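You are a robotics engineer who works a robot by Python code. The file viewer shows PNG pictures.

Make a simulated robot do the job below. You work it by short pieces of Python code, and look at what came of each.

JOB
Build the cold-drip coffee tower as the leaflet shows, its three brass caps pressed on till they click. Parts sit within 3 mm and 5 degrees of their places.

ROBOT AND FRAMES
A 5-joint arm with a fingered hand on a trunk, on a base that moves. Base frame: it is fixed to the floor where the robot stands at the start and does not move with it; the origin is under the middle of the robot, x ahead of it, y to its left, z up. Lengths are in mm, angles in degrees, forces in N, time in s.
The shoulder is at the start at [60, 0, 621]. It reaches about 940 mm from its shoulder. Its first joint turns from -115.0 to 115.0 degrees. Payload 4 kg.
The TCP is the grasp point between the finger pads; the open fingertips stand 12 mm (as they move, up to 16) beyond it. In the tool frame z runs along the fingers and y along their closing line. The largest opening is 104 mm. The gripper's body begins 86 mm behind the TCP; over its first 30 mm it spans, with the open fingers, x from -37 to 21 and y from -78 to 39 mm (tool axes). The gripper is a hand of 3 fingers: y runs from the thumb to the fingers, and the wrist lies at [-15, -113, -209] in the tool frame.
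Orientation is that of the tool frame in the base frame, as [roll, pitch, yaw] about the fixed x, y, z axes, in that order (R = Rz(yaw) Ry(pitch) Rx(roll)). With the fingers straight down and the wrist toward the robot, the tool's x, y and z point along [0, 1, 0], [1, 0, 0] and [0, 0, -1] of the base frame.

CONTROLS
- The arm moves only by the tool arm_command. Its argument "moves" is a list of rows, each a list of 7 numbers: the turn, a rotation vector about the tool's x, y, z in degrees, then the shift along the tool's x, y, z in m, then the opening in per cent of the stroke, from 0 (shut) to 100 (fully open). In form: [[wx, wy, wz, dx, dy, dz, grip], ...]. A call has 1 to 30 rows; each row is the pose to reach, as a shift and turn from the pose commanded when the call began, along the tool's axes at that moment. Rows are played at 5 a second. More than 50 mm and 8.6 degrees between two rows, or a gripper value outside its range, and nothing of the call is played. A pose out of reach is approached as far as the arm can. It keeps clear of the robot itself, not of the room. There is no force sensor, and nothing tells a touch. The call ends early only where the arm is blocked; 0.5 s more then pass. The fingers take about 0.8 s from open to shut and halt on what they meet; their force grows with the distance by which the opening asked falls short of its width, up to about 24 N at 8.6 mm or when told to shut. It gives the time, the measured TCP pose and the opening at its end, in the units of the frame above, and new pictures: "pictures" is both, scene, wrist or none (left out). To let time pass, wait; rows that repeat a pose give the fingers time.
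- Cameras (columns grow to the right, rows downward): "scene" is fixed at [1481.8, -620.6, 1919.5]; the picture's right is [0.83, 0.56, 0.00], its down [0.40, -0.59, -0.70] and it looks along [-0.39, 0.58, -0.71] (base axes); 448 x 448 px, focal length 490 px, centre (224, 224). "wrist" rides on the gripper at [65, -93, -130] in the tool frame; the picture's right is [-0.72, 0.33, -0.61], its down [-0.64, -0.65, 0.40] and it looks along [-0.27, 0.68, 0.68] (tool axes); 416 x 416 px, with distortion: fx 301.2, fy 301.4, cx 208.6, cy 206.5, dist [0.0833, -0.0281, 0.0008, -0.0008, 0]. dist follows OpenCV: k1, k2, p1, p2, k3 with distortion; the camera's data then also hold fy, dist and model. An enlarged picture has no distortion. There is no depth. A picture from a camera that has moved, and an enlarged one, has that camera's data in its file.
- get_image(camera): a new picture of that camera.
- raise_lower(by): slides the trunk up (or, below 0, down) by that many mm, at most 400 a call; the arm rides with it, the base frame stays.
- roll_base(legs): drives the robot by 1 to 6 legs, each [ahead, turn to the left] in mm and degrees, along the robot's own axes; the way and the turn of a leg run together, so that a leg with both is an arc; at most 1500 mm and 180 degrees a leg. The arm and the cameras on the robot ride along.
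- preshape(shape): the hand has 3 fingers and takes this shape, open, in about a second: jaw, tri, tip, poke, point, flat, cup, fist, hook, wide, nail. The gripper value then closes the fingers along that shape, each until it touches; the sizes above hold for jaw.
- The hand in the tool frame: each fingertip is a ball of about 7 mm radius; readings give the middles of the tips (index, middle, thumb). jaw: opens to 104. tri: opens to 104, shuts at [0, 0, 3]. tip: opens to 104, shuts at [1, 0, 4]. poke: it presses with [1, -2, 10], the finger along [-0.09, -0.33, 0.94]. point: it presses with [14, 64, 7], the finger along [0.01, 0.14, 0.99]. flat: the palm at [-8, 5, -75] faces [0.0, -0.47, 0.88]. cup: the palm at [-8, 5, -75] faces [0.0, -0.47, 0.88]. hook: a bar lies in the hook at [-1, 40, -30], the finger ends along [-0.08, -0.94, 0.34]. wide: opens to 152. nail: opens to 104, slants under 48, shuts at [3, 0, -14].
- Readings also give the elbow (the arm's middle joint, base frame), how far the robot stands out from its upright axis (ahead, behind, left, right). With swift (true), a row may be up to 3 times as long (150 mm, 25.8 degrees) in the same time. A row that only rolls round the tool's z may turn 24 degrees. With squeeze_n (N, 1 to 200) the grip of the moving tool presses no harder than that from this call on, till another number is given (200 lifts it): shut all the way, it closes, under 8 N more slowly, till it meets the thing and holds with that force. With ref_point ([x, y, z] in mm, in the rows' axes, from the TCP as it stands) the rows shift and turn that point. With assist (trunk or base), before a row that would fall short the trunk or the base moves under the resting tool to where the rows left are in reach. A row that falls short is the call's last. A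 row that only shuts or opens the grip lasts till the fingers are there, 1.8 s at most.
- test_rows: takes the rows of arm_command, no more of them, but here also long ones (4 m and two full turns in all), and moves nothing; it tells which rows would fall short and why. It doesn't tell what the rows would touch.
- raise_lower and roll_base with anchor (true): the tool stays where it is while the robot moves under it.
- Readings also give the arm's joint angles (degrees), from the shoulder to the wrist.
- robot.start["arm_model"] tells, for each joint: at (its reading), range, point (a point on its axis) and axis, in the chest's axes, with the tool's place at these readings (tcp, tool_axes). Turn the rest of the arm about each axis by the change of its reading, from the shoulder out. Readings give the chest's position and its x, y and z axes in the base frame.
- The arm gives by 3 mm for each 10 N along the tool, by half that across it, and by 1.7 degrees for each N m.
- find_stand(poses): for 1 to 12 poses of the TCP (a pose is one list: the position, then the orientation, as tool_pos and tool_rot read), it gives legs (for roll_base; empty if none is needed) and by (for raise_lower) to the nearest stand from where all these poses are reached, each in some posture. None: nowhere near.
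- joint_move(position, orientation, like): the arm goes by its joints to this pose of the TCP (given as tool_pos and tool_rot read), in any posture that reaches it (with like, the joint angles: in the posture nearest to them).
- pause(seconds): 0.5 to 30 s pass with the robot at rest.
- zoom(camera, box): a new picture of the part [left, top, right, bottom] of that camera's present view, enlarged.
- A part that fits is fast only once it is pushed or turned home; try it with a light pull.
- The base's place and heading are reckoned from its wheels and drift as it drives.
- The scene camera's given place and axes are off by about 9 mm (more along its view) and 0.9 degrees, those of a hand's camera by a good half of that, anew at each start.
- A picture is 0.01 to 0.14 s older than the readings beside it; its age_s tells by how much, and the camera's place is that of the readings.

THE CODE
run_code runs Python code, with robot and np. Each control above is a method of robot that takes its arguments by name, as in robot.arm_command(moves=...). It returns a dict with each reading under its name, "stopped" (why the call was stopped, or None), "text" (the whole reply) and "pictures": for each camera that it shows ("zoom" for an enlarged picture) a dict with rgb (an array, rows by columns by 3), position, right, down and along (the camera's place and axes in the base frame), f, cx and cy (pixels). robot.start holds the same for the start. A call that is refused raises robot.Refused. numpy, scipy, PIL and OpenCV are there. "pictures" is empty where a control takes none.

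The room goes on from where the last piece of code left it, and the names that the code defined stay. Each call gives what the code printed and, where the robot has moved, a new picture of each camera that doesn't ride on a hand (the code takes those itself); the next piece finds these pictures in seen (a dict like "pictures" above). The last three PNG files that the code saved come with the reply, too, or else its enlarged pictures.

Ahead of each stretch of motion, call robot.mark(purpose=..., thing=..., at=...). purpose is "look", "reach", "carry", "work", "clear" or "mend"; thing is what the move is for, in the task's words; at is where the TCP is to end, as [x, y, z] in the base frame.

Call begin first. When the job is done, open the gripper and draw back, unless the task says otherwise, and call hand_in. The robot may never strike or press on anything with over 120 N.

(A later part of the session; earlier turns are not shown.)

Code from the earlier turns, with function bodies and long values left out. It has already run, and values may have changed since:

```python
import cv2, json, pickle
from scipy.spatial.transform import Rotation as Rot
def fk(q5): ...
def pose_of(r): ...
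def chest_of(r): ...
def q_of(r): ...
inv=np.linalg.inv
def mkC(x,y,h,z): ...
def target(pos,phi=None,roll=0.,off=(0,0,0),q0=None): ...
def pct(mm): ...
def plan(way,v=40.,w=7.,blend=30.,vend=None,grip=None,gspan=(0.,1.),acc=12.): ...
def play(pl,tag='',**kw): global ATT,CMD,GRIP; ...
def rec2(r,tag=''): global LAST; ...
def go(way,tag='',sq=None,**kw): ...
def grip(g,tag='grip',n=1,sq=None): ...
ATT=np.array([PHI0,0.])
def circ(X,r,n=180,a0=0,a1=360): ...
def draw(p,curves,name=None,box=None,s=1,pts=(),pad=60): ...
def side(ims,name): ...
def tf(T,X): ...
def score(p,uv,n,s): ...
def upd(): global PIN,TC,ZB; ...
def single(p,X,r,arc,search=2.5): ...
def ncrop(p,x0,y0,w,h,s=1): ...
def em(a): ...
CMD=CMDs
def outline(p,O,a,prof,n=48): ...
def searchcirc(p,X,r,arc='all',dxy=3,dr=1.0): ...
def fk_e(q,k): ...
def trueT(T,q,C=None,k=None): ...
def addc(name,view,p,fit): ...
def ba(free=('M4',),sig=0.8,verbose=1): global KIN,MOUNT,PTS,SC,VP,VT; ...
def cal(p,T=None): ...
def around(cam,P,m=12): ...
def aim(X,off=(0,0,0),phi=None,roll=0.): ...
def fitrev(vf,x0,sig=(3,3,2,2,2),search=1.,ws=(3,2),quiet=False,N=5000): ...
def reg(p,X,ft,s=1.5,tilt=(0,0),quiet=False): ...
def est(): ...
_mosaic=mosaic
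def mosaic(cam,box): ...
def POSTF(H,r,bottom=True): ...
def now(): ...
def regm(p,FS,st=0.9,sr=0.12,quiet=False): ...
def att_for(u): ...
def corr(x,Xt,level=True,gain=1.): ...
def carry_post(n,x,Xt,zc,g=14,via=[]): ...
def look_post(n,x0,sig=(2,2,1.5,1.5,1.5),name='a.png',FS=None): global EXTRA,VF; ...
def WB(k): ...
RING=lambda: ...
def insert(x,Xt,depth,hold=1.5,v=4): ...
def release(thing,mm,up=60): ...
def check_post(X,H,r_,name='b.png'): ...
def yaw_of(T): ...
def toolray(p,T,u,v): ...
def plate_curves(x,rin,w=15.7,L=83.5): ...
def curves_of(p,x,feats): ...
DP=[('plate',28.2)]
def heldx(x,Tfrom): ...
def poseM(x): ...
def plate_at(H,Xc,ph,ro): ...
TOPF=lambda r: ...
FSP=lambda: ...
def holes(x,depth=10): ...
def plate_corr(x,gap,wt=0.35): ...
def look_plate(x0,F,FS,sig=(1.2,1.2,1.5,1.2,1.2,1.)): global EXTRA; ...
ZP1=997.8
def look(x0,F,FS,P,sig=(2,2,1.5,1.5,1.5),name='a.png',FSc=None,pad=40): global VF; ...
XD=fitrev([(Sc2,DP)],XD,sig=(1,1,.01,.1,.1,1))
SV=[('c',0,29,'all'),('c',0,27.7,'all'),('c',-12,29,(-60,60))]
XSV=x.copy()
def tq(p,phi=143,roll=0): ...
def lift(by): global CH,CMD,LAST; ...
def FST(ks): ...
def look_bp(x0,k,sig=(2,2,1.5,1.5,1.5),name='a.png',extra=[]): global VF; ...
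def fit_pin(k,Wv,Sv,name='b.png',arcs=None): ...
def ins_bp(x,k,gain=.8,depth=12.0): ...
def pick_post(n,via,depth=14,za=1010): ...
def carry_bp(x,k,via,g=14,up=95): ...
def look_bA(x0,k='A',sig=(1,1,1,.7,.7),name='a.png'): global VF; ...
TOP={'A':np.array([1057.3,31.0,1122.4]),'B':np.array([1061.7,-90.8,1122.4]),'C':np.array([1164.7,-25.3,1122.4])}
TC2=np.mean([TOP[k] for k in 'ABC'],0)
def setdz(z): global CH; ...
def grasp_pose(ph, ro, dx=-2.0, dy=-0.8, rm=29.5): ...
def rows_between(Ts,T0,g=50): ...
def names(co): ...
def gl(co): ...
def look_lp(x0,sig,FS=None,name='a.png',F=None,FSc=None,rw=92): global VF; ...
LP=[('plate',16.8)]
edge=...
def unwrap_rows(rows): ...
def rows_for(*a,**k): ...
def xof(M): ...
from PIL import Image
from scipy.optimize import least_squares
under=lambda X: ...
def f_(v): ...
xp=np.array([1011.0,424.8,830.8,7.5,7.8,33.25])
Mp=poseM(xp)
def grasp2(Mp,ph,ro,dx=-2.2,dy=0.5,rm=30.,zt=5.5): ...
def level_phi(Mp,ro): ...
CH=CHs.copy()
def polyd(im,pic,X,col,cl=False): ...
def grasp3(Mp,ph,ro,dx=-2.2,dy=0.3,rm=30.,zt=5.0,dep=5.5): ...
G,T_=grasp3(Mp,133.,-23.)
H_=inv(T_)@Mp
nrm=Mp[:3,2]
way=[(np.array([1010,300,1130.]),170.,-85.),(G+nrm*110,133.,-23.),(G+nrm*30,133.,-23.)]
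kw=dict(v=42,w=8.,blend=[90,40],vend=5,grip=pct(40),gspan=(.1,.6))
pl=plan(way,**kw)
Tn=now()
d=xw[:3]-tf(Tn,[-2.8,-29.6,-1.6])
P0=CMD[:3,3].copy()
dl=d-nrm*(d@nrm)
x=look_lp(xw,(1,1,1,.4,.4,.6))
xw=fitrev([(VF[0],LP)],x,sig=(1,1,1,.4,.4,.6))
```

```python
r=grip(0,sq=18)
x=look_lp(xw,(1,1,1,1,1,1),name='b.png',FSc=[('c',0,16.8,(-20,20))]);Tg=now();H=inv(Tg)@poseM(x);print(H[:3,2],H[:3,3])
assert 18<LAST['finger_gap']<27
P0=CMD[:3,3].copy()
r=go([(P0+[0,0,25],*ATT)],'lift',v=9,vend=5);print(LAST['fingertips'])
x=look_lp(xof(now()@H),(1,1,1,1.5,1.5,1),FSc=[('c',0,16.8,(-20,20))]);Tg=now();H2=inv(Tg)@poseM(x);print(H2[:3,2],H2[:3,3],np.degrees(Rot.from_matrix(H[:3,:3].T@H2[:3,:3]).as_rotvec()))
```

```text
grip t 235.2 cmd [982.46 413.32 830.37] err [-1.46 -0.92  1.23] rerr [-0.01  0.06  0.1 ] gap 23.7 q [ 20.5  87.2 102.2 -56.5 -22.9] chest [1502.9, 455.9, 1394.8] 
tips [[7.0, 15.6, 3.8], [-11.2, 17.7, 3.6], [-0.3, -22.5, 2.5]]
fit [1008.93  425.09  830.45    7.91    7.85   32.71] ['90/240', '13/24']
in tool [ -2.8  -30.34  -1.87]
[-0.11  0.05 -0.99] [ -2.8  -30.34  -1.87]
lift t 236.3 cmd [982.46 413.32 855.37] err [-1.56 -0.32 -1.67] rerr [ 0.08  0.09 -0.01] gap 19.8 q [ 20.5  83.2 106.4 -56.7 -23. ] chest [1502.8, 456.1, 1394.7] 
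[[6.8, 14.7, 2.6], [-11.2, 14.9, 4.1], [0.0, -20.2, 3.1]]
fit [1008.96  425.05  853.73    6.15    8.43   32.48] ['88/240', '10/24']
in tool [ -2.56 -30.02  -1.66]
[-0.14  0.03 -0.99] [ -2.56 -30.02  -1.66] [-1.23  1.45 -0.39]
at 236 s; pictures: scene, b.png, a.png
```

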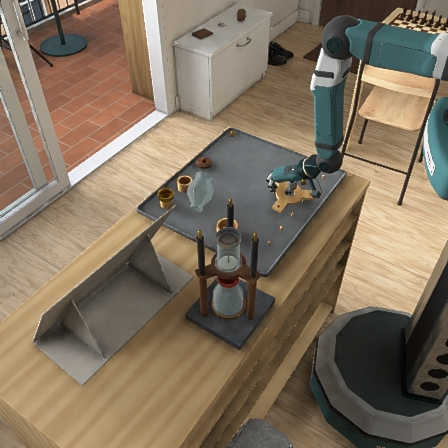

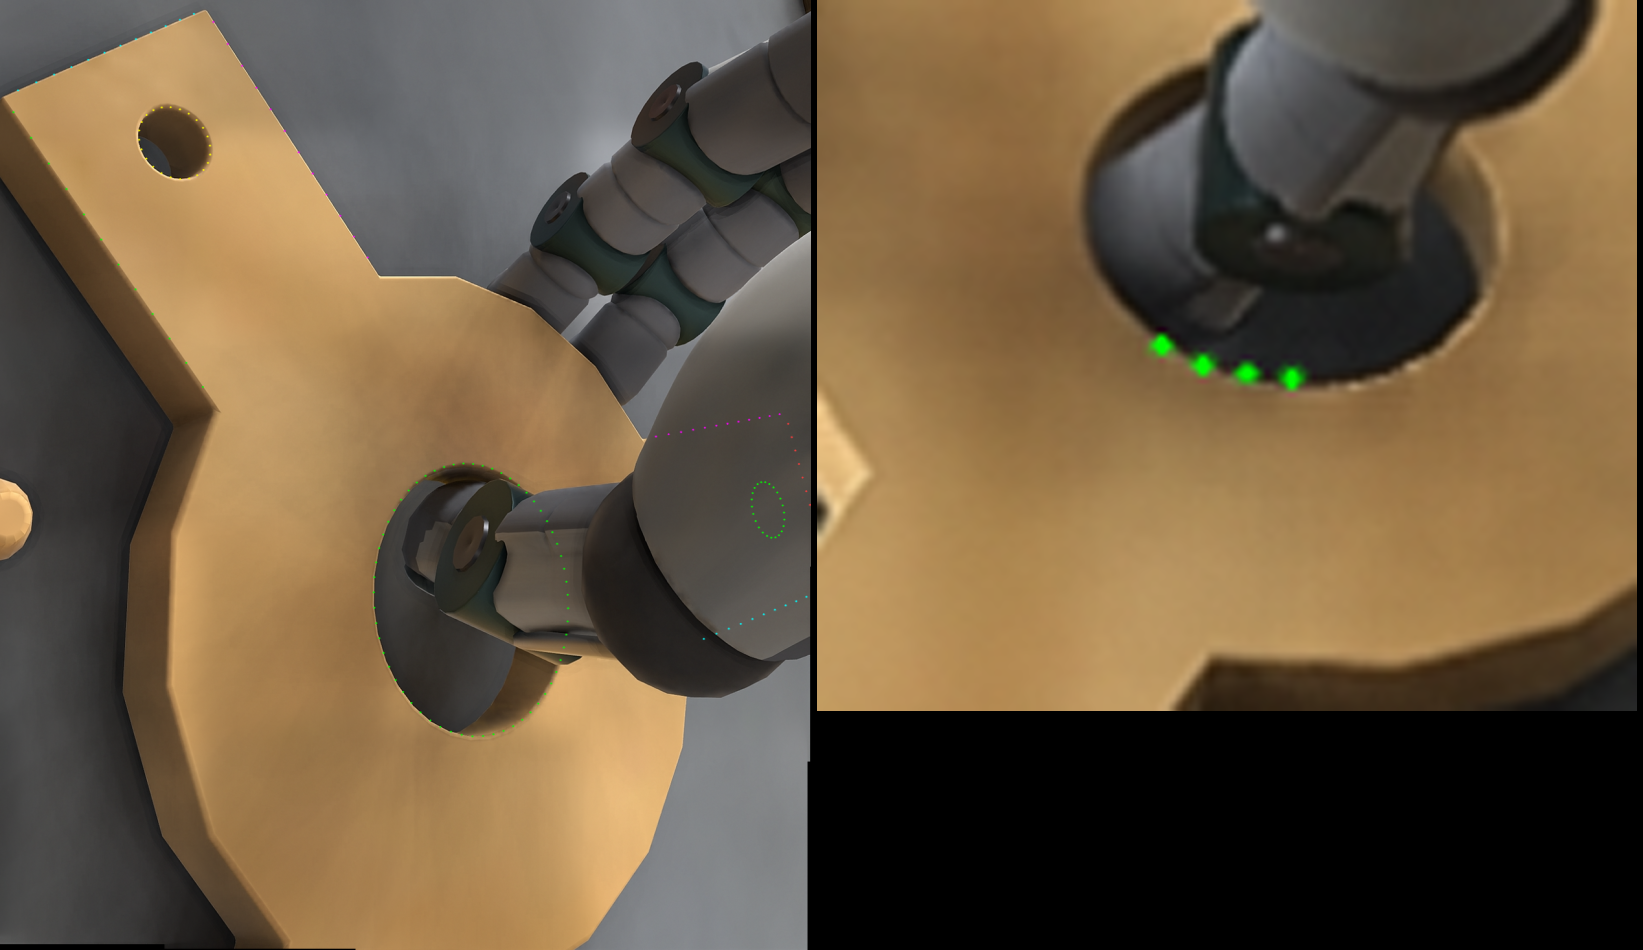

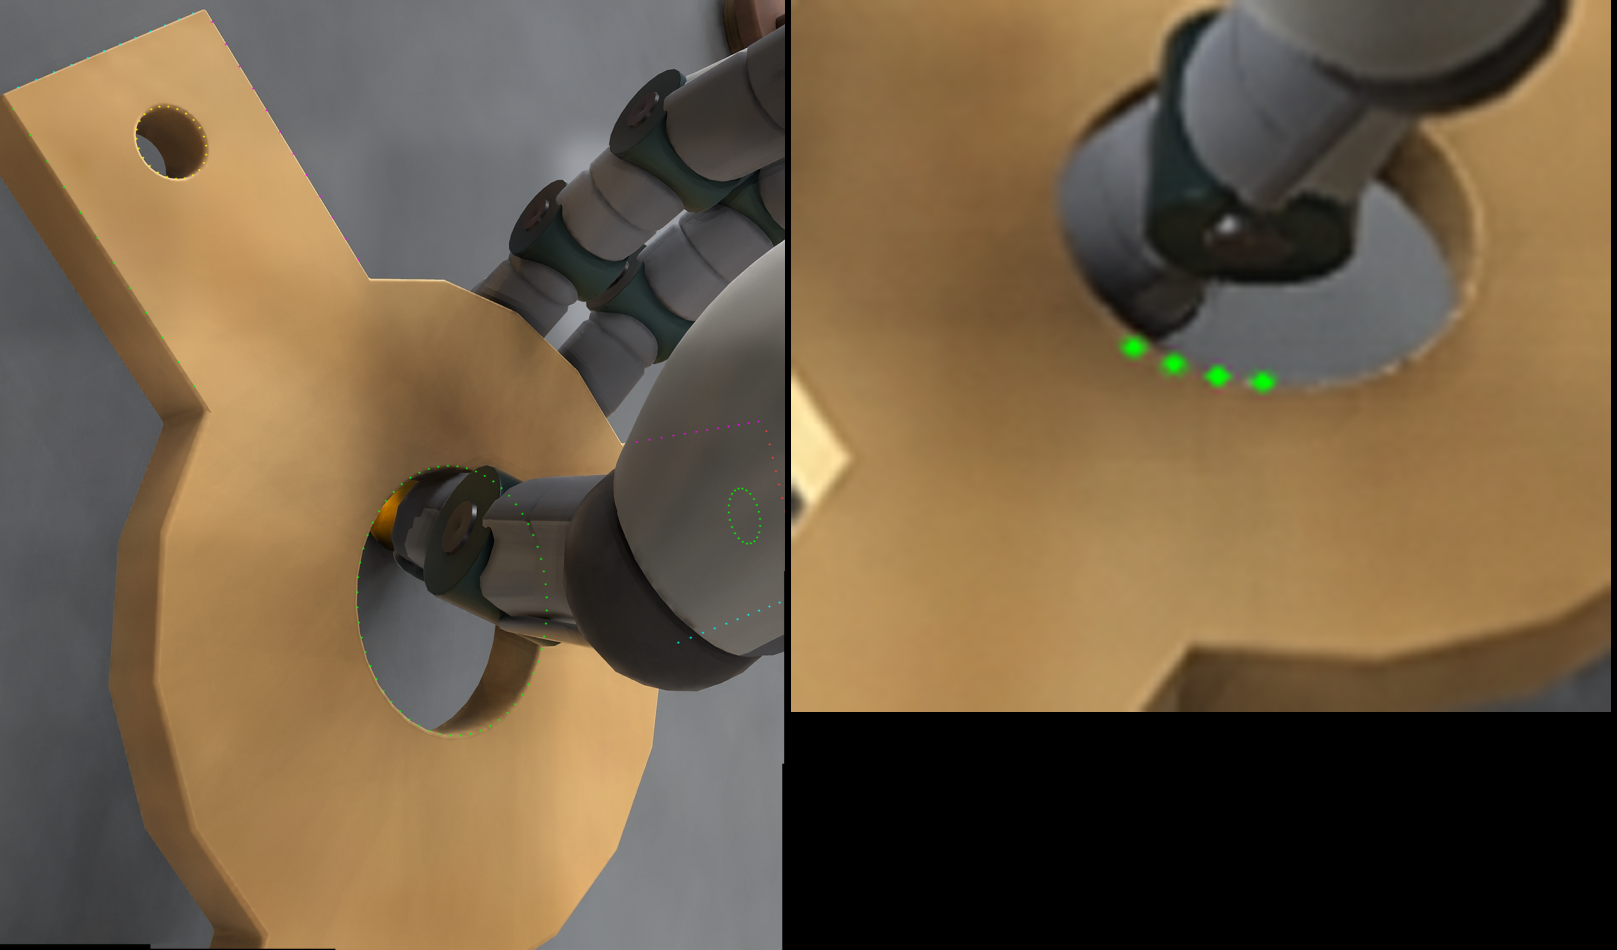

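```python
H=H2
def tiltat(P,ph,ro):
    T_=target(P,ph,ro)[0];M_=T_@H;E_=tf(M_,edge);return np.degrees(np.arccos(M_[2,2])).round(1),E_[:,2].min().round()
for ro in (-13,10,40,70,100,130,166): print(ro,min((tiltat([950,380,950],ph,ro),ph) for ph in range(130,226,2)))
P0=CMD[:3,3].copy()
way=[(P0+[-5,-3,45],137.,-15.),(np.array([955,392,935.]),152.,30.),(np.array([940,380,960.]),177.,76.)]
pl=plan(way,v=25,w=7.,blend=[20,20],vend=6);print(len(pl[0]),[tf(T__@H,edge)[:,2].min().round() for T__ in pl[0]])
robot.mark(purpose='carry',thing='light plate',at=[1113,-6,1135])
r=play(pl,'turn 1');print(LAST['fingertips'])
def look_in(name='a.png'):
    W_=around('wrist',[circ(tf(now()@H,[0,0,0]),95)],6);x_=fitrev([(W_,LP)],xof(now()@H),sig=(1,1,1,1.5,1.5,1));H_=inv(now())@poseM(x_)
    print('u',H_[:3,2],'pos',H_[:3,3],'turned',np.degrees(Rot.from_matrix(H[:3,:3].T@H_[:3,:3]).as_rotvec()))
    a=draw(W_,curves_of(W_,x_,LP),pad=20);s=min(1,900/a.shape[0]);Image.fromarray(cv2.resize(a,None,fx=s,fy=s,interpolation=cv2.INTER_AREA)).save(name);return H_
H2=look_in()
```

```text
Traceback (most recent call last):
  File "code144", line 4, in <module>
    for ro in (-13,10,40,70,100,130,166): print(ro,min((tiltat([950,380,950],ph,ro),ph) for ph in range(130,226,2)))
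                                                   ~~~^^^^^^^^^^^^^^^^^^^^^^^^^^^^^^^^^^^^^^^^^^^^^^^^^^^^^^^^^^^^^
  File "code144", line 4, in <genexpr>
    for ro in (-13,10,40,70,100,130,166): print(ro,min((tiltat([950,380,950],ph,ro),ph) for ph in range(130,226,2)))
                                                        ~~~~~~^^^^^^^^^^^^^^^^^^^^^
  File "code144", line 3, in tiltat
    T_=target(P,ph,ro)[0];M_=T_@H;E_=tf(M_,edge);return np.degrees(np.arccos(M_[2,2])).round(1),E_[:,2].min().round()
       ~~~~~~^^^^^^^^^
Exception: out of reach [950, 380, 950] [ 17.66 105.46  12.4   92.14 -13.  ]
at 236 s; pictures: none, as the robot has not moved
```

```python
def tiltat(P,ph,ro):
    try: T_=target(P,ph,ro)[0]
    except Exception: return 99,0
    M_=T_@H;E_=tf(M_,edge);return float(np.degrees(np.arccos(M_[2,2])).round(1)),float(E_[:,2].min().round())
for ro in (-13,10,40,70,100,130,166): print(ro,min((tiltat([950,380,1010],ph,ro),ph) for ph in range(130,226,2)))
P0=CMD[:3,3].copy()
way=[(P0+[-5,-3,45],138.,-15.),(np.array([955,392,935.]),152.,30.),(np.array([940,380,960.]),177.,76.)]
pl=plan(way,v=25,w=7.,blend=[20,20],vend=6);print(len(pl[0]),[float(tf(T__@H,edge)[:,2].min().round()) for T__ in pl[0]])
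robot.mark(purpose='carry',thing='light plate',at=[1113,-6,1135])
r=play(pl,'turn 1');print(LAST['fingertips'])
def look_in(name='a.png'):
    W_=around('wrist',[circ(tf(now()@H,[0,0,0]),95)],6);x_=fitrev([(W_,LP)],xof(now()@H),sig=(1,1,1,1.5,1.5,1));H_=inv(now())@poseM(x_)
    print('u',H_[:3,2],'pos',H_[:3,3],'turned',np.degrees(Rot.from_matrix(H[:3,:3].T@H_[:3,:3]).as_rotvec()))
    a=draw(W_,curves_of(W_,x_,LP),pad=20);s=min(1,900/a.shape[0]);Image.fromarray(cv2.resize(a,None,fx=s,fy=s,interpolation=cv2.INTER_AREA)).save(name);return H_
H2=look_in()
```

```text
-13 ((0.8, 1000.0), 140)
10 ((14.1, 983.0), 142)
40 ((30.2, 967.0), 152)
70 ((38.9, 968.0), 172)
100 ((35.8, 984.0), 198)
130 ((22.7, 977.0), 214)
166 ((1.2, 999.0), 220)
18 [848.0, 874.0, 887.0, 892.0, 892.0, 892.0, 893.0, 894.0, 895.0, 897.0, 899.0, 901.0, 903.0, 906.0, 910.0, 914.0, 919.0, 921.0]
turn 1 t 240.4 cmd [940. 380. 960.] err [-0.3 -2.6  0.6] rerr [ 0.04 -0.22 -0.  ] gap 18.9 q [21.1 64.2 93.6 19.4 76.2] chest [1502.8, 455.9, 1394.8] 
[[4.8, 14.6, 3.7], [-11.2, 14.9, 4.1], [-1.7, -20.1, 3.1]]
fit [950.56 356.98 980.08 -38.85  -0.9  -62.66] ['96/240']
u [-0.11  0.03 -0.99] pos [ -3.5  -30.07  -1.27] turned [ 1.38 -0.21  0.4 ]
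at 240 s; pictures: scene, a.png
```

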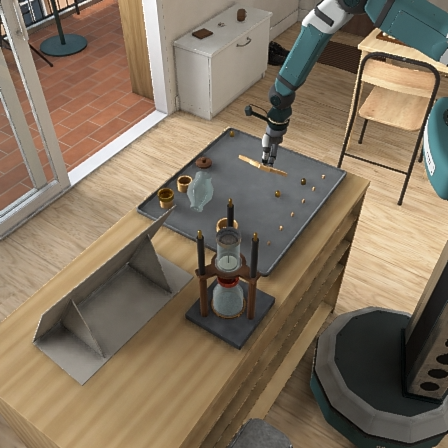

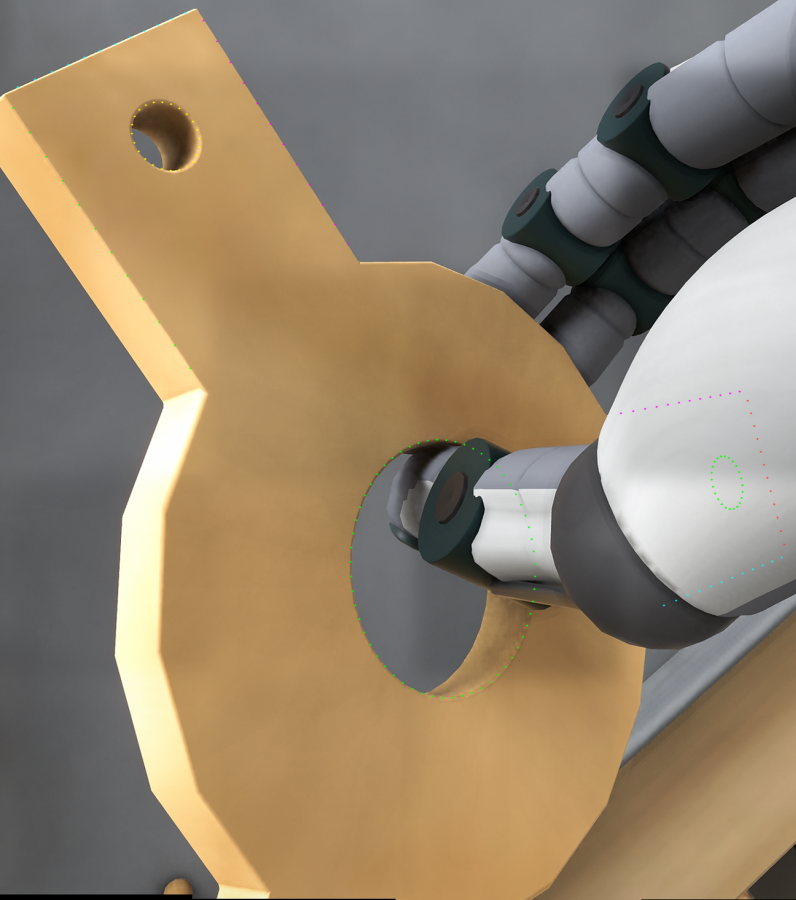

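```python
H=H2
way=[(np.array([945,395,1010.]),208.,120.),(np.array([945,420,1100.]),219.,168.),(np.array([935,440,1215.]),219.,168.)]
pl=plan(way,v=36,w=7.,blend=[30,30],vend=6);print(len(pl[0]))
t_=robot.test_rows(moves=rows_for(pl[0],pl[1]))['text'];print(t_);assert t_.startswith('every')
r=play(pl,'turn 2');print(LAST['fingertips'])
H2=look_in();H=H2
CHs=CH.copy()
def drive(C,legs):
    x_,y_,h_=C[0,3],C[1,3],np.arctan2(C[1,0],C[0,0])
    for a,t in legs:
        t=np.radians(t);k=a*(np.sinc(t/2/np.pi));x_+=k*np.cos(h_+t/2);y_+=k*np.sin(h_+t/2);h_+=t
    return mkC(x_,y_,np.degrees(h_),C[2,3])
def best_att(H_,Xc):
    def f(y):
        T,q=target(Xc,y[0],y[1],off=H_[:3,3]);return (T@H_)[:2,2]*57.3
    y=least_squares(f,[219,168.],diff_step=1e-4).x
    return y,plate_at(H_,Xc,*y)[1],target(Xc,*y,off=H_[:3,3])[1]
for legs in ([[0,0]],[[-120,0],[0,42],[110,0]],[[-120,0],[0,42],[130,0]],[[-120,0],[0,42],[150,0]],[[-100,0],[0,45],[120,0]]):
    CH=drive(CHs,legs);print(legs,CH[:2,3].round(),best_att(H,np.r_[TC2[:2],1135.]))
CH=CHs.copy()
```

```text
21
every row is in reach
fingertips at the last pose, as now bent (base frame): [[949.0, 446.0, 1211.0], [952.0, 431.0, 1213.0], [916.0, 435.0, 1212.0]]
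turn 2 t 245.2 cmd [ 935.  440. 1215.] err [-0.9 -0.2  0.4] rerr [-0.06 -0.13  0.18] gap 20.0 q [ 22.9  55.8  62.4 101.  167.9] chest [1502.7, 455.9, 1394.8] 
[[7.5, 15.1, 4.2], [-12.4, 15.1, 2.9], [-1.7, -20.1, 3.1]]
fit [ 905.72  431.92 1216.67   -1.15   -0.14 -156.86] ['89/240']
u [-0.11  0.03 -0.99] pos [ -3.44 -30.47  -1.46] turned [ 0.2  -0.18  0.6 ]
[[0, 0]] [1502.  454.] (array([219.05, 170.01]), np.float64(12.257459443455602), array([-29.93,  71.86,  44.59, 102.6 , 170.01]))
[[-120, 0], [0, 42], [110, 0]] [1566.  401.] (array([219.04, 170.02]), np.float64(-0.17321240822238337), array([ 24.51,  72.95,  42.39, 103.7 , 170.02]))
[[-120, 0], [0, 42], [130, 0]] [1557.  383.] (array([219.04, 170.02]), np.float64(-1.015245185206112), array([ 25.35,  68.03,  52.25,  98.76, 170.02]))
[[-120, 0], [0, 42], [150, 0]] [1549.  365.] (array([219.04, 170.02]), np.float64(-1.912959623857617), array([ 26.25,  64.13,  60.13,  94.78, 170.02]))
[[-100, 0], [0, 45], [120, 0]] [1549.  382.] (array([219.04, 170.01]), np.float64(-0.8506474848328054), array([ 28.18,  66.68,  54.98,  97.38, 170.01]))
at 245 s; pictures: scene, a.png
```

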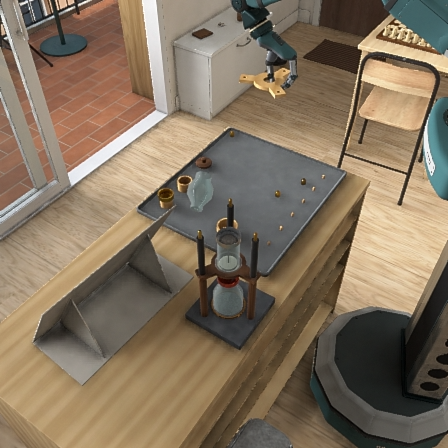

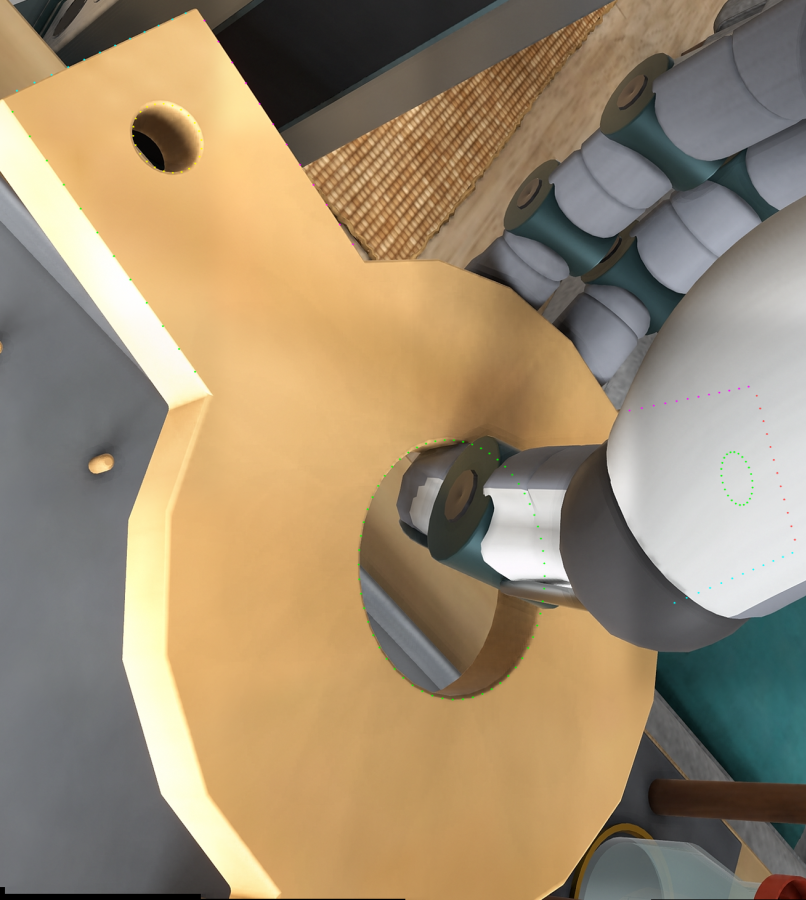

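```python
def roll(legs):
    global LAST,CH,CMD
    b0=np.array(LAST['robot x, y, heading']);c0=np.array(LAST['chest position']);a0=np.array(LAST['chest axes'])[0]
    r=robot.roll_base(legs=legs);LAST=r
    c1=np.array(r['chest position']);a1=np.array(r['chest axes'])[0]
    C0=mkC(c0[0],c0[1],np.degrees(np.arctan2(a0[1],a0[0])),c0[2]);C1=mkC(c1[0],c1[1],np.degrees(np.arctan2(a1[1],a1[0])),c0[2])
    D=C1@inv(C0);CH=D@CH;CMD=D@CMD
    print(r['text']);print('cmd',CMD[:3,3],'fk',(CH@fk(q_of(r)))[:3,3]);return r
robot.mark(purpose='carry',thing='light plate',at=[1140,-5,1215])
r=roll([[-100,0],[0,45],[113,0]])
H2=look_in()
```

```text
time_s: 249.8
tool_pos: [1155.2, -16.9, 1215.2]
tool_rot: [178.6, 7.7, 143.7]
finger_gap: 19.1
shape: jaw
fingertips: [[6.4, 14.4, 4.4], [-11.0, 15.4, 2.9], [0.0, -19.1, 3.4]]
joint angles: [22.9, 55.6, 0.0, 62.7, 0.0, 100.7, 167.8]
elbow: [1311.4, 124.9, 1556.7]
trunk travel left (down, up): [-909.0, 81.0]
robot x, y, heading: [1554.1, 389.8, -112.9]
stands out: [706.0, 286.0, 326.0, 333.0]
chest position: [1552.1, 388.8, 1395.6]
chest axes: [[-0.3918, -0.92, 0.0002], [0.92, -0.3918, 0.0], [0.0001, 0.0001, 1.0]]
cmd [1155.94  -18.14 1215.  ] fk [1155.56  -18.79 1213.71]
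fit [1139.73  -43.23 1215.8    -0.     -1.19 -113.3 ] ['85/240']
u [-0.11  0.01 -0.99] pos [ -2.41 -30.66  -0.69] turned [-0.04  0.91 -0.69]
at 250 s; pictures: scene, a.png
```

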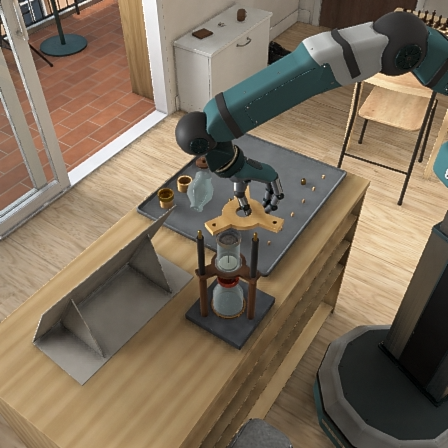

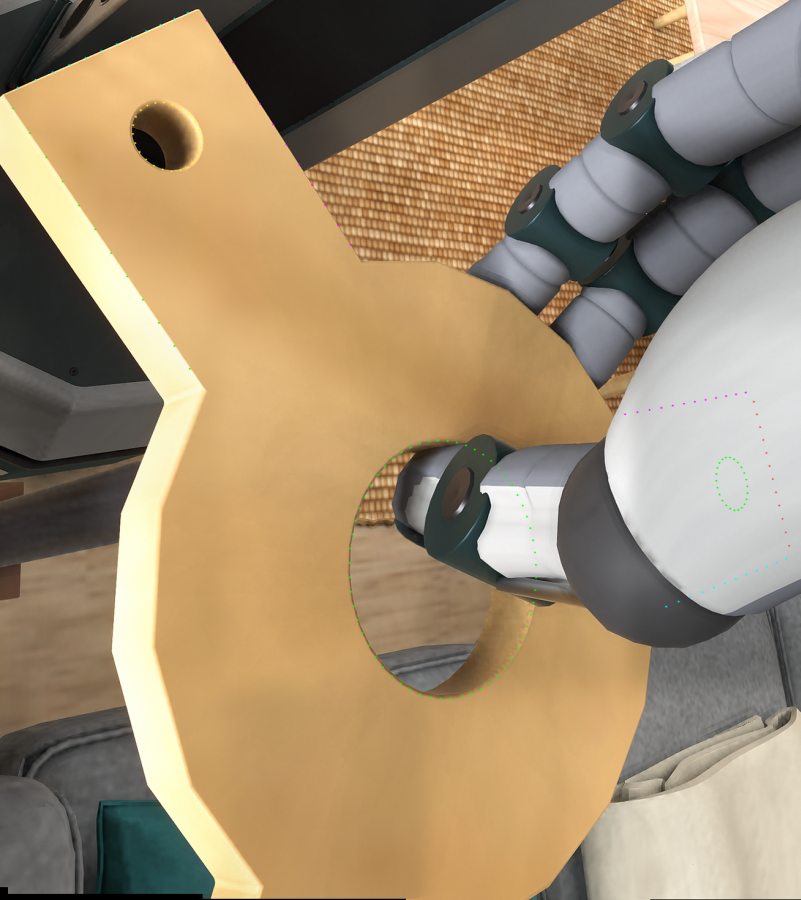

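```python
H=H2
print(gl(_mosaic.__code__),gl(mosaic.__code__),gl(around.__code__), gl(cal.__code__),gl(rec2.__code__))
x0=xof(now()@H)
Sv=around('scene',[circ(x0[:3],100),circ(np.r_[TC2[:2],1100],90)],8)
xs=fitrev([(Sv,LP)],x0,sig=(4,4,.5,.5,.5,1.2));print(xs-x0)
BP=POSTF(124.5,8.2)
ex=[c_ for k in 'ABC' for c_ in curves_of(Sv,np.r_[TOP[k]-[0,0,124.5],0,0],BP)]
a=draw(Sv,curves_of(Sv,xs,LP)+ex,pad=20);s=min(1.6,950/a.shape[0]);Image.fromarray(cv2.resize(a,None,fx=s,fy=s)).save('a.png')
Wv=cal(mosaic('wrist',[0,100,260,416]))
ex=[c_ for k in 'ABC' for c_ in curves_of(Wv,np.r_[TOP[k]-[0,0,124.5],0,0],BP)]+curves_of(Wv,np.array(XD),DP)+curves_of(Wv,XSV,SV)
a=draw(Wv,ex,box=[0,0,9999,9999]);s=min(1,950/a.shape[0]);Image.fromarray(cv2.resize(a,None,fx=s,fy=s,interpolation=cv2.INTER_AREA)).save('b.png')
```

```text
{'q_of', 'np', 'robot', 'chest_of', 'cv2', 'int', 'min', 'LAST', 'pose_of', 'round', 'max'} {'_mosaic', 'est'} {'withT', 'np', 'cal', 'W0', 'SC', 'mosaic', 'MOUNT', 'now', 'proj', 'dict', 'S0'} {'MOUNT', 'SC', 'withT', 'trueT'} {'print', 'q_of', 'np', 'CMD', 'Rot', 'LOG', 'pose_of'}
fit [1145.94  -47.2  1215.6    -0.18   -1.23 -112.1 ] ['129/240']
[ 6.2  -3.97 -0.2  -0.18 -0.05  1.2 ]
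at 250 s; pictures: a.png, b.png
```

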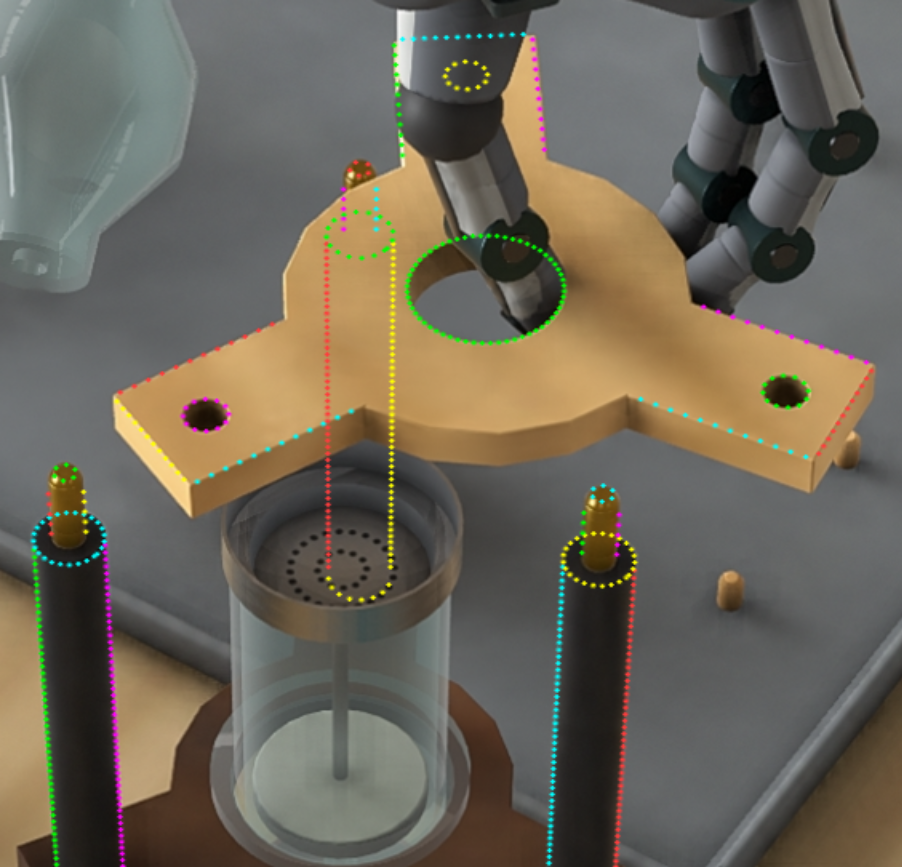

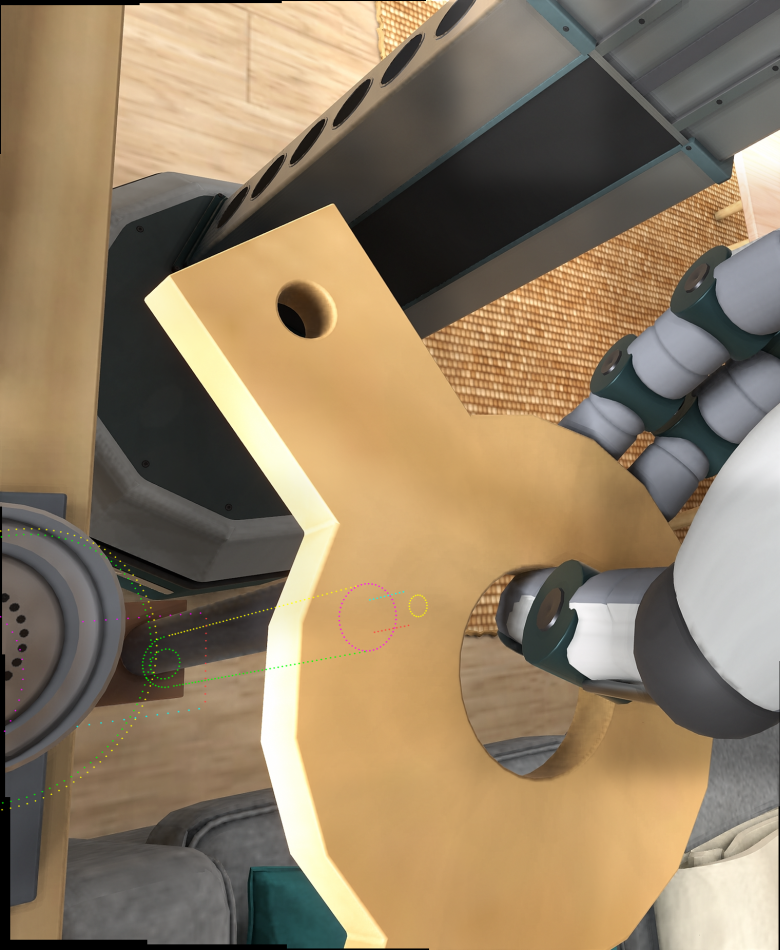

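```python
DW=np.eye(4);_pose_of0=pose_of;_chest_of0=chest_of
def pose_of(r): return DW@_pose_of0(r)
def chest_of(r): return DW@_chest_of0(r)
def shiftW(d,yaw=0.,about=None):
    """the robot truly stands moved by d and turned by yaw (about a point) from where I had it"""
    global DW,CH,CMD
    about=now()[:3,3] if about is None else np.array(about,float)
    D=np.eye(4);D[:3,:3]=Rot.from_euler('z',yaw,degrees=True).as_matrix();D[:3,3]=about-D[:3,:3]@about+np.array(d,float)
    DW=D@DW;CH=D@CH;CMD=D@CMD
def roll(legs):
    global LAST,CH,CMD
    c0=np.array(LAST['chest position']);a0=np.array(LAST['chest axes'])[0]
    r=robot.roll_base(legs=legs);LAST=r
    c1=np.array(r['chest position']);a1=np.array(r['chest axes'])[0]
    C0=mkC(c0[0],c0[1],np.degrees(np.arctan2(a0[1],a0[0])),c0[2]);C1=mkC(c1[0],c1[1],np.degrees(np.arctan2(a1[1],a1[0])),c0[2])
    D=DW@C1@inv(C0)@inv(DW);CH=D@CH;CMD=D@CMD
    print(r['text']);print('cmd',CMD[:3,3],'fk',(CH@fk(q_of(r)))[:3,3]);return r
shiftW([6.2,-4.0,0],0.7,x0[:3])
x0=xof(now()@H);print(x0)
Wv=around('wrist',[circ(XSV[:3],40),circ(np.r_[TOP['C'][:2],ZP1],30),circ(TOP['C'],20)],8)
FS=[(XSV,SV[:2]),(np.r_[TOP['C']-[0,0,124.5],0,0],[('s',4,60,8.2)]),(np.array(XD),DP)]
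Wr=regm(Wv,FS,st=1.5,sr=.3)
ex=[c_ for xx,ft in FS for c_ in curves_of(Wr,np.array(xx,float),ft)]
a=draw(Wr,ex,box=[0,0,9999,9999]);s=min(1.5,950/a.shape[0]);Image.fromarray(cv2.resize(a,None,fx=s,fy=s,interpolation=cv2.INTER_AREA)).save('b.png')
print(best_att(H,np.r_[TC2[:2],1135.]))
```

```text
[1145.93  -47.23 1215.8     0.01   -1.19 -112.6 ]
  regm [ 0.32 -0.1  -0.4  -0.04  2.06  1.82] 143/246
(array([218.21, 169.42]), np.float64(-0.8594628075420303), array([ 27.84,  67.43,  53.08,  97.7 , 169.42]))
at 250 s; pictures: b.png
```

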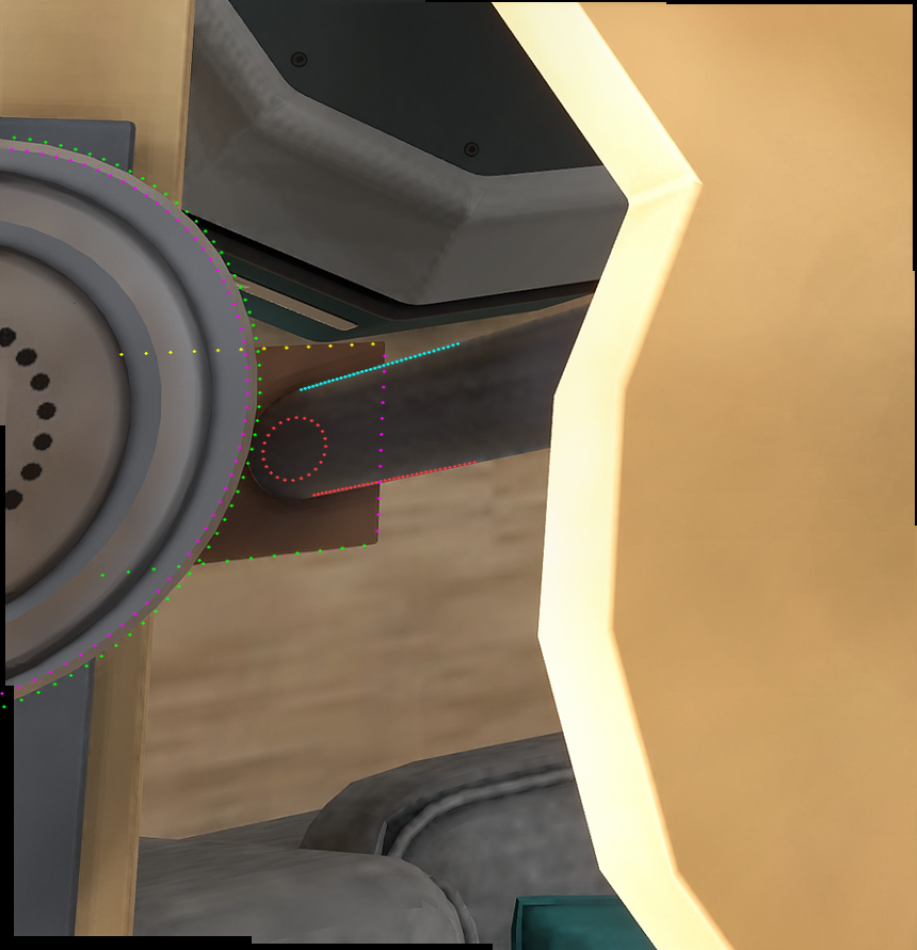

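```python
shiftW([0,1,0.8],-0.2)
Pl=aim(np.r_[TC2[:2],1171.],H[:3,3],218.2,168.6);print(Pl,CMD[:3,3])
robot.mark(purpose='carry',thing='light plate',at=list(Pl-[0,0,38]))
r=go([(Pl+[0,0,22],218.2,168.6),(Pl,218.2,168.6)],'hover',v=20,blend=15,vend=4)
PT2=[('c',22.6,2.1,'all'),('s',10,18,4),('c',0,8.2,(-90,90)),('s',-100,-5,8.2)]
def FS2(): return [(np.r_[TOP[k],0,0],[('s',-120,-5,8.2)]) for k in 'ABC']+[(np.array(XD),DP),(XSV,SV[:2])]
def look_top(x0,name='a.png',sig=(1.5,1.5,1.5,1,1,1),st=1.2):
    global VF
    Sv=around('scene',[circ(x0[:3],92),circ(x0[:3]-[0,0,60],85)],6);Wr=around('wrist',[circ(x0[:3],92),circ(np.r_[TC2[:2],ZP1],88)],6)
    W0_=Wr;Wr=regm(Wr,FS2(),st=st,sr=.2)
    x=fitrev([(Wr,LP),(Sv,LP)],x0,sig=sig);print('in tool',tf(inv(now()),x[:3]))
    xw=fitrev([(Wr,LP)],x,sig=(1,1,1,1,1,1));xs=fitrev([(Sv,LP)],x,sig=(1,1,.01,.3,.3,1))
    ex=[c for xx,ft in FS2() for c in curves_of(Wr,np.array(xx,float),ft)]
    a=draw(Wr,curves_of(Wr,x,LP)+ex,pad=20);s=min(1000/a.shape[1],950/a.shape[0])
    b=draw(Sv,curves_of(Sv,x,LP)+[c for k in 'ABC' for c in curves_of(Sv,np.r_[TOP[k],0,0],PT2[:3])],pad=40);sb=min(880/b.shape[1],950/b.shape[0])
    side([cv2.resize(a,None,fx=s,fy=s,interpolation=cv2.INTER_AREA),cv2.resize(b,None,fx=sb,fy=sb,interpolation=cv2.INTER_CUBIC)],name);VF=(Wr,Sv)
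    print({k:np.round(v,1) for k,v in holes(x).items()});return x
x=look_top(xof(now()@H));print(x,xof(now()@H))
```

```text
[1112.59   -4.56 1169.31] [1161.83  -20.94 1215.8 ]
hover t 251.2 cmd [1112.59   -4.56 1169.31] err [-1.85  0.31 -1.61] rerr [-0.35 -0.33  0.46] gap 19.1 q [ 27.8  65.   52.4 100.8 168.1] chest [1551.9, 388.4, 1395.6] 
  regm [-0.19 -0.15  0.12  2.18  2.56  0.82] 178/586
fit [1094.81  -32.13 1169.32   -0.13   -1.   -117.91] ['64/240', '123/240']
in tool [ -5.57 -31.97  -0.72]
fit [1095.17  -32.01 1168.65   -0.61   -0.56 -118.22] ['81/240']
fit [1094.64  -32.27 1169.32    0.01   -1.08 -117.95] ['143/240']
{'A': array([ -0.5,   3.8, -14.1]), 'B': array([ -0.5,   3.2, -14.5]), 'C': array([ -0.2,   4.3, -16.1])}
[1094.81  -32.13 1169.32   -0.13   -1.   -117.91] [1093.32  -29.08 1168.91   -0.53   -0.5  -117.91]
at 251 s; pictures: scene, a.png
```

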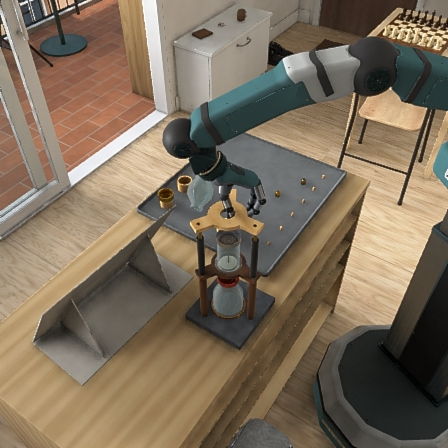

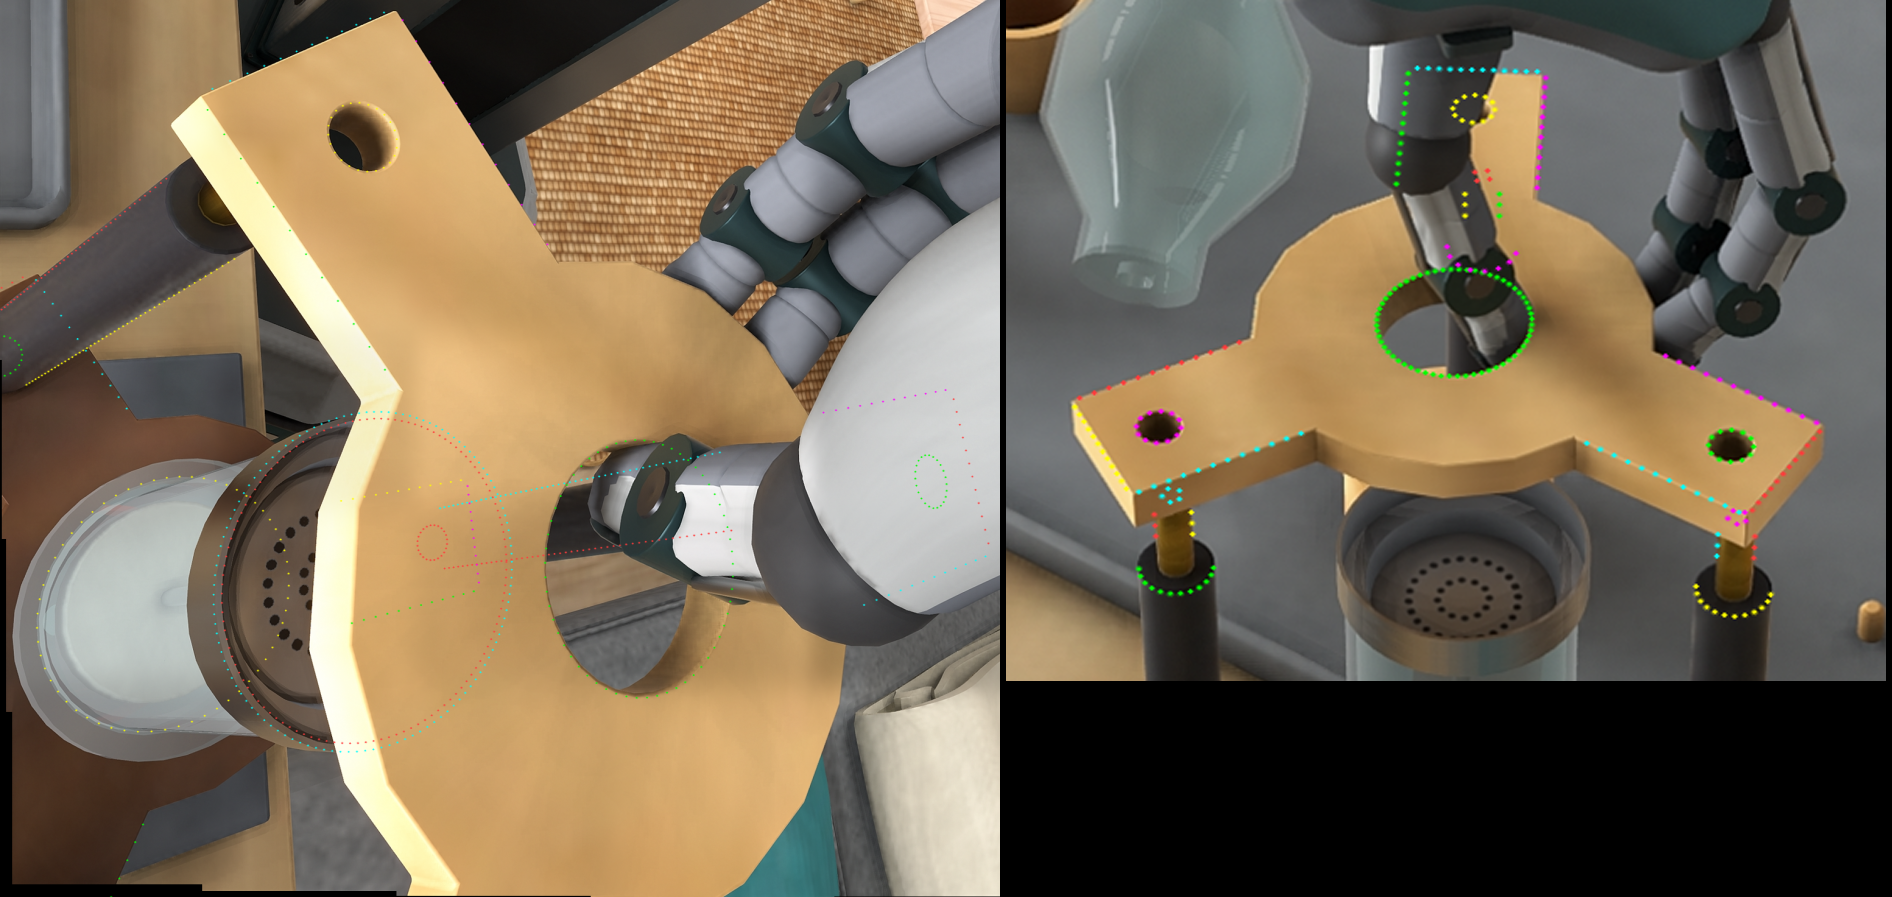

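```python
shiftW([1.5,-3.05,0.2])
x[2]=1169.1;x[3:5]=(-0.3,-0.8)
T1=now();c=plate_corr(x,4.5);print(c,CMD[:3,3])
assert abs(c[2])<171.5 and np.linalg.norm(c[0]-CMD[:3,3])<14
H=inv(T1)@poseM(x)
r=go([c],'correct',v=6,w=2,vend=3)
x=look_top(xof(now()@H),st=.9);print(x,xof(now()@H))
```

```text
residual [-0.04 -0.17  0.24  0.5  -0.19 -0.35 -0.49  0.19  0.31]
(array([1113.65,   -3.63, 1159.04]), np.float64(217.78265268857993), np.float64(167.91617978869783)) [1114.09   -7.61 1169.51]
correct t 251.9 cmd [1113.65   -3.63 1159.04] err [-2.06  1.83 -0.94] rerr [-0.07  0.01  0.17] gap 19.1 q [ 28.1  64.8  54.3  98.7 167.8] chest [1551.8, 388.5, 1395.6] 
  regm [-0.11 -0.05  0.15 -0.66  0.91  1.6 ] 202/591
fit [1094.33  -27.72 1159.72   -0.73   -0.95 -117.97] ['58/240', '147/240']
in tool [ -2.01 -31.26  -0.48]
fit [1095.45  -28.   1158.17   -0.98   -0.69 -118.42] ['94/240']
fit [1094.4   -27.65 1159.72   -0.81   -0.99 -117.98] ['145/240']
{'A': array([-0.1, -0.5, -4. ]), 'B': array([ 0. , -1.1, -5.6]), 'C': array([ 0.3,  0.1, -6.5])}
[1094.33  -27.72 1159.72   -0.73   -0.95 -117.97] [1095.    -27.52 1159.98   -0.65   -0.51 -118.06]
at 252 s; pictures: scene, a.png
```

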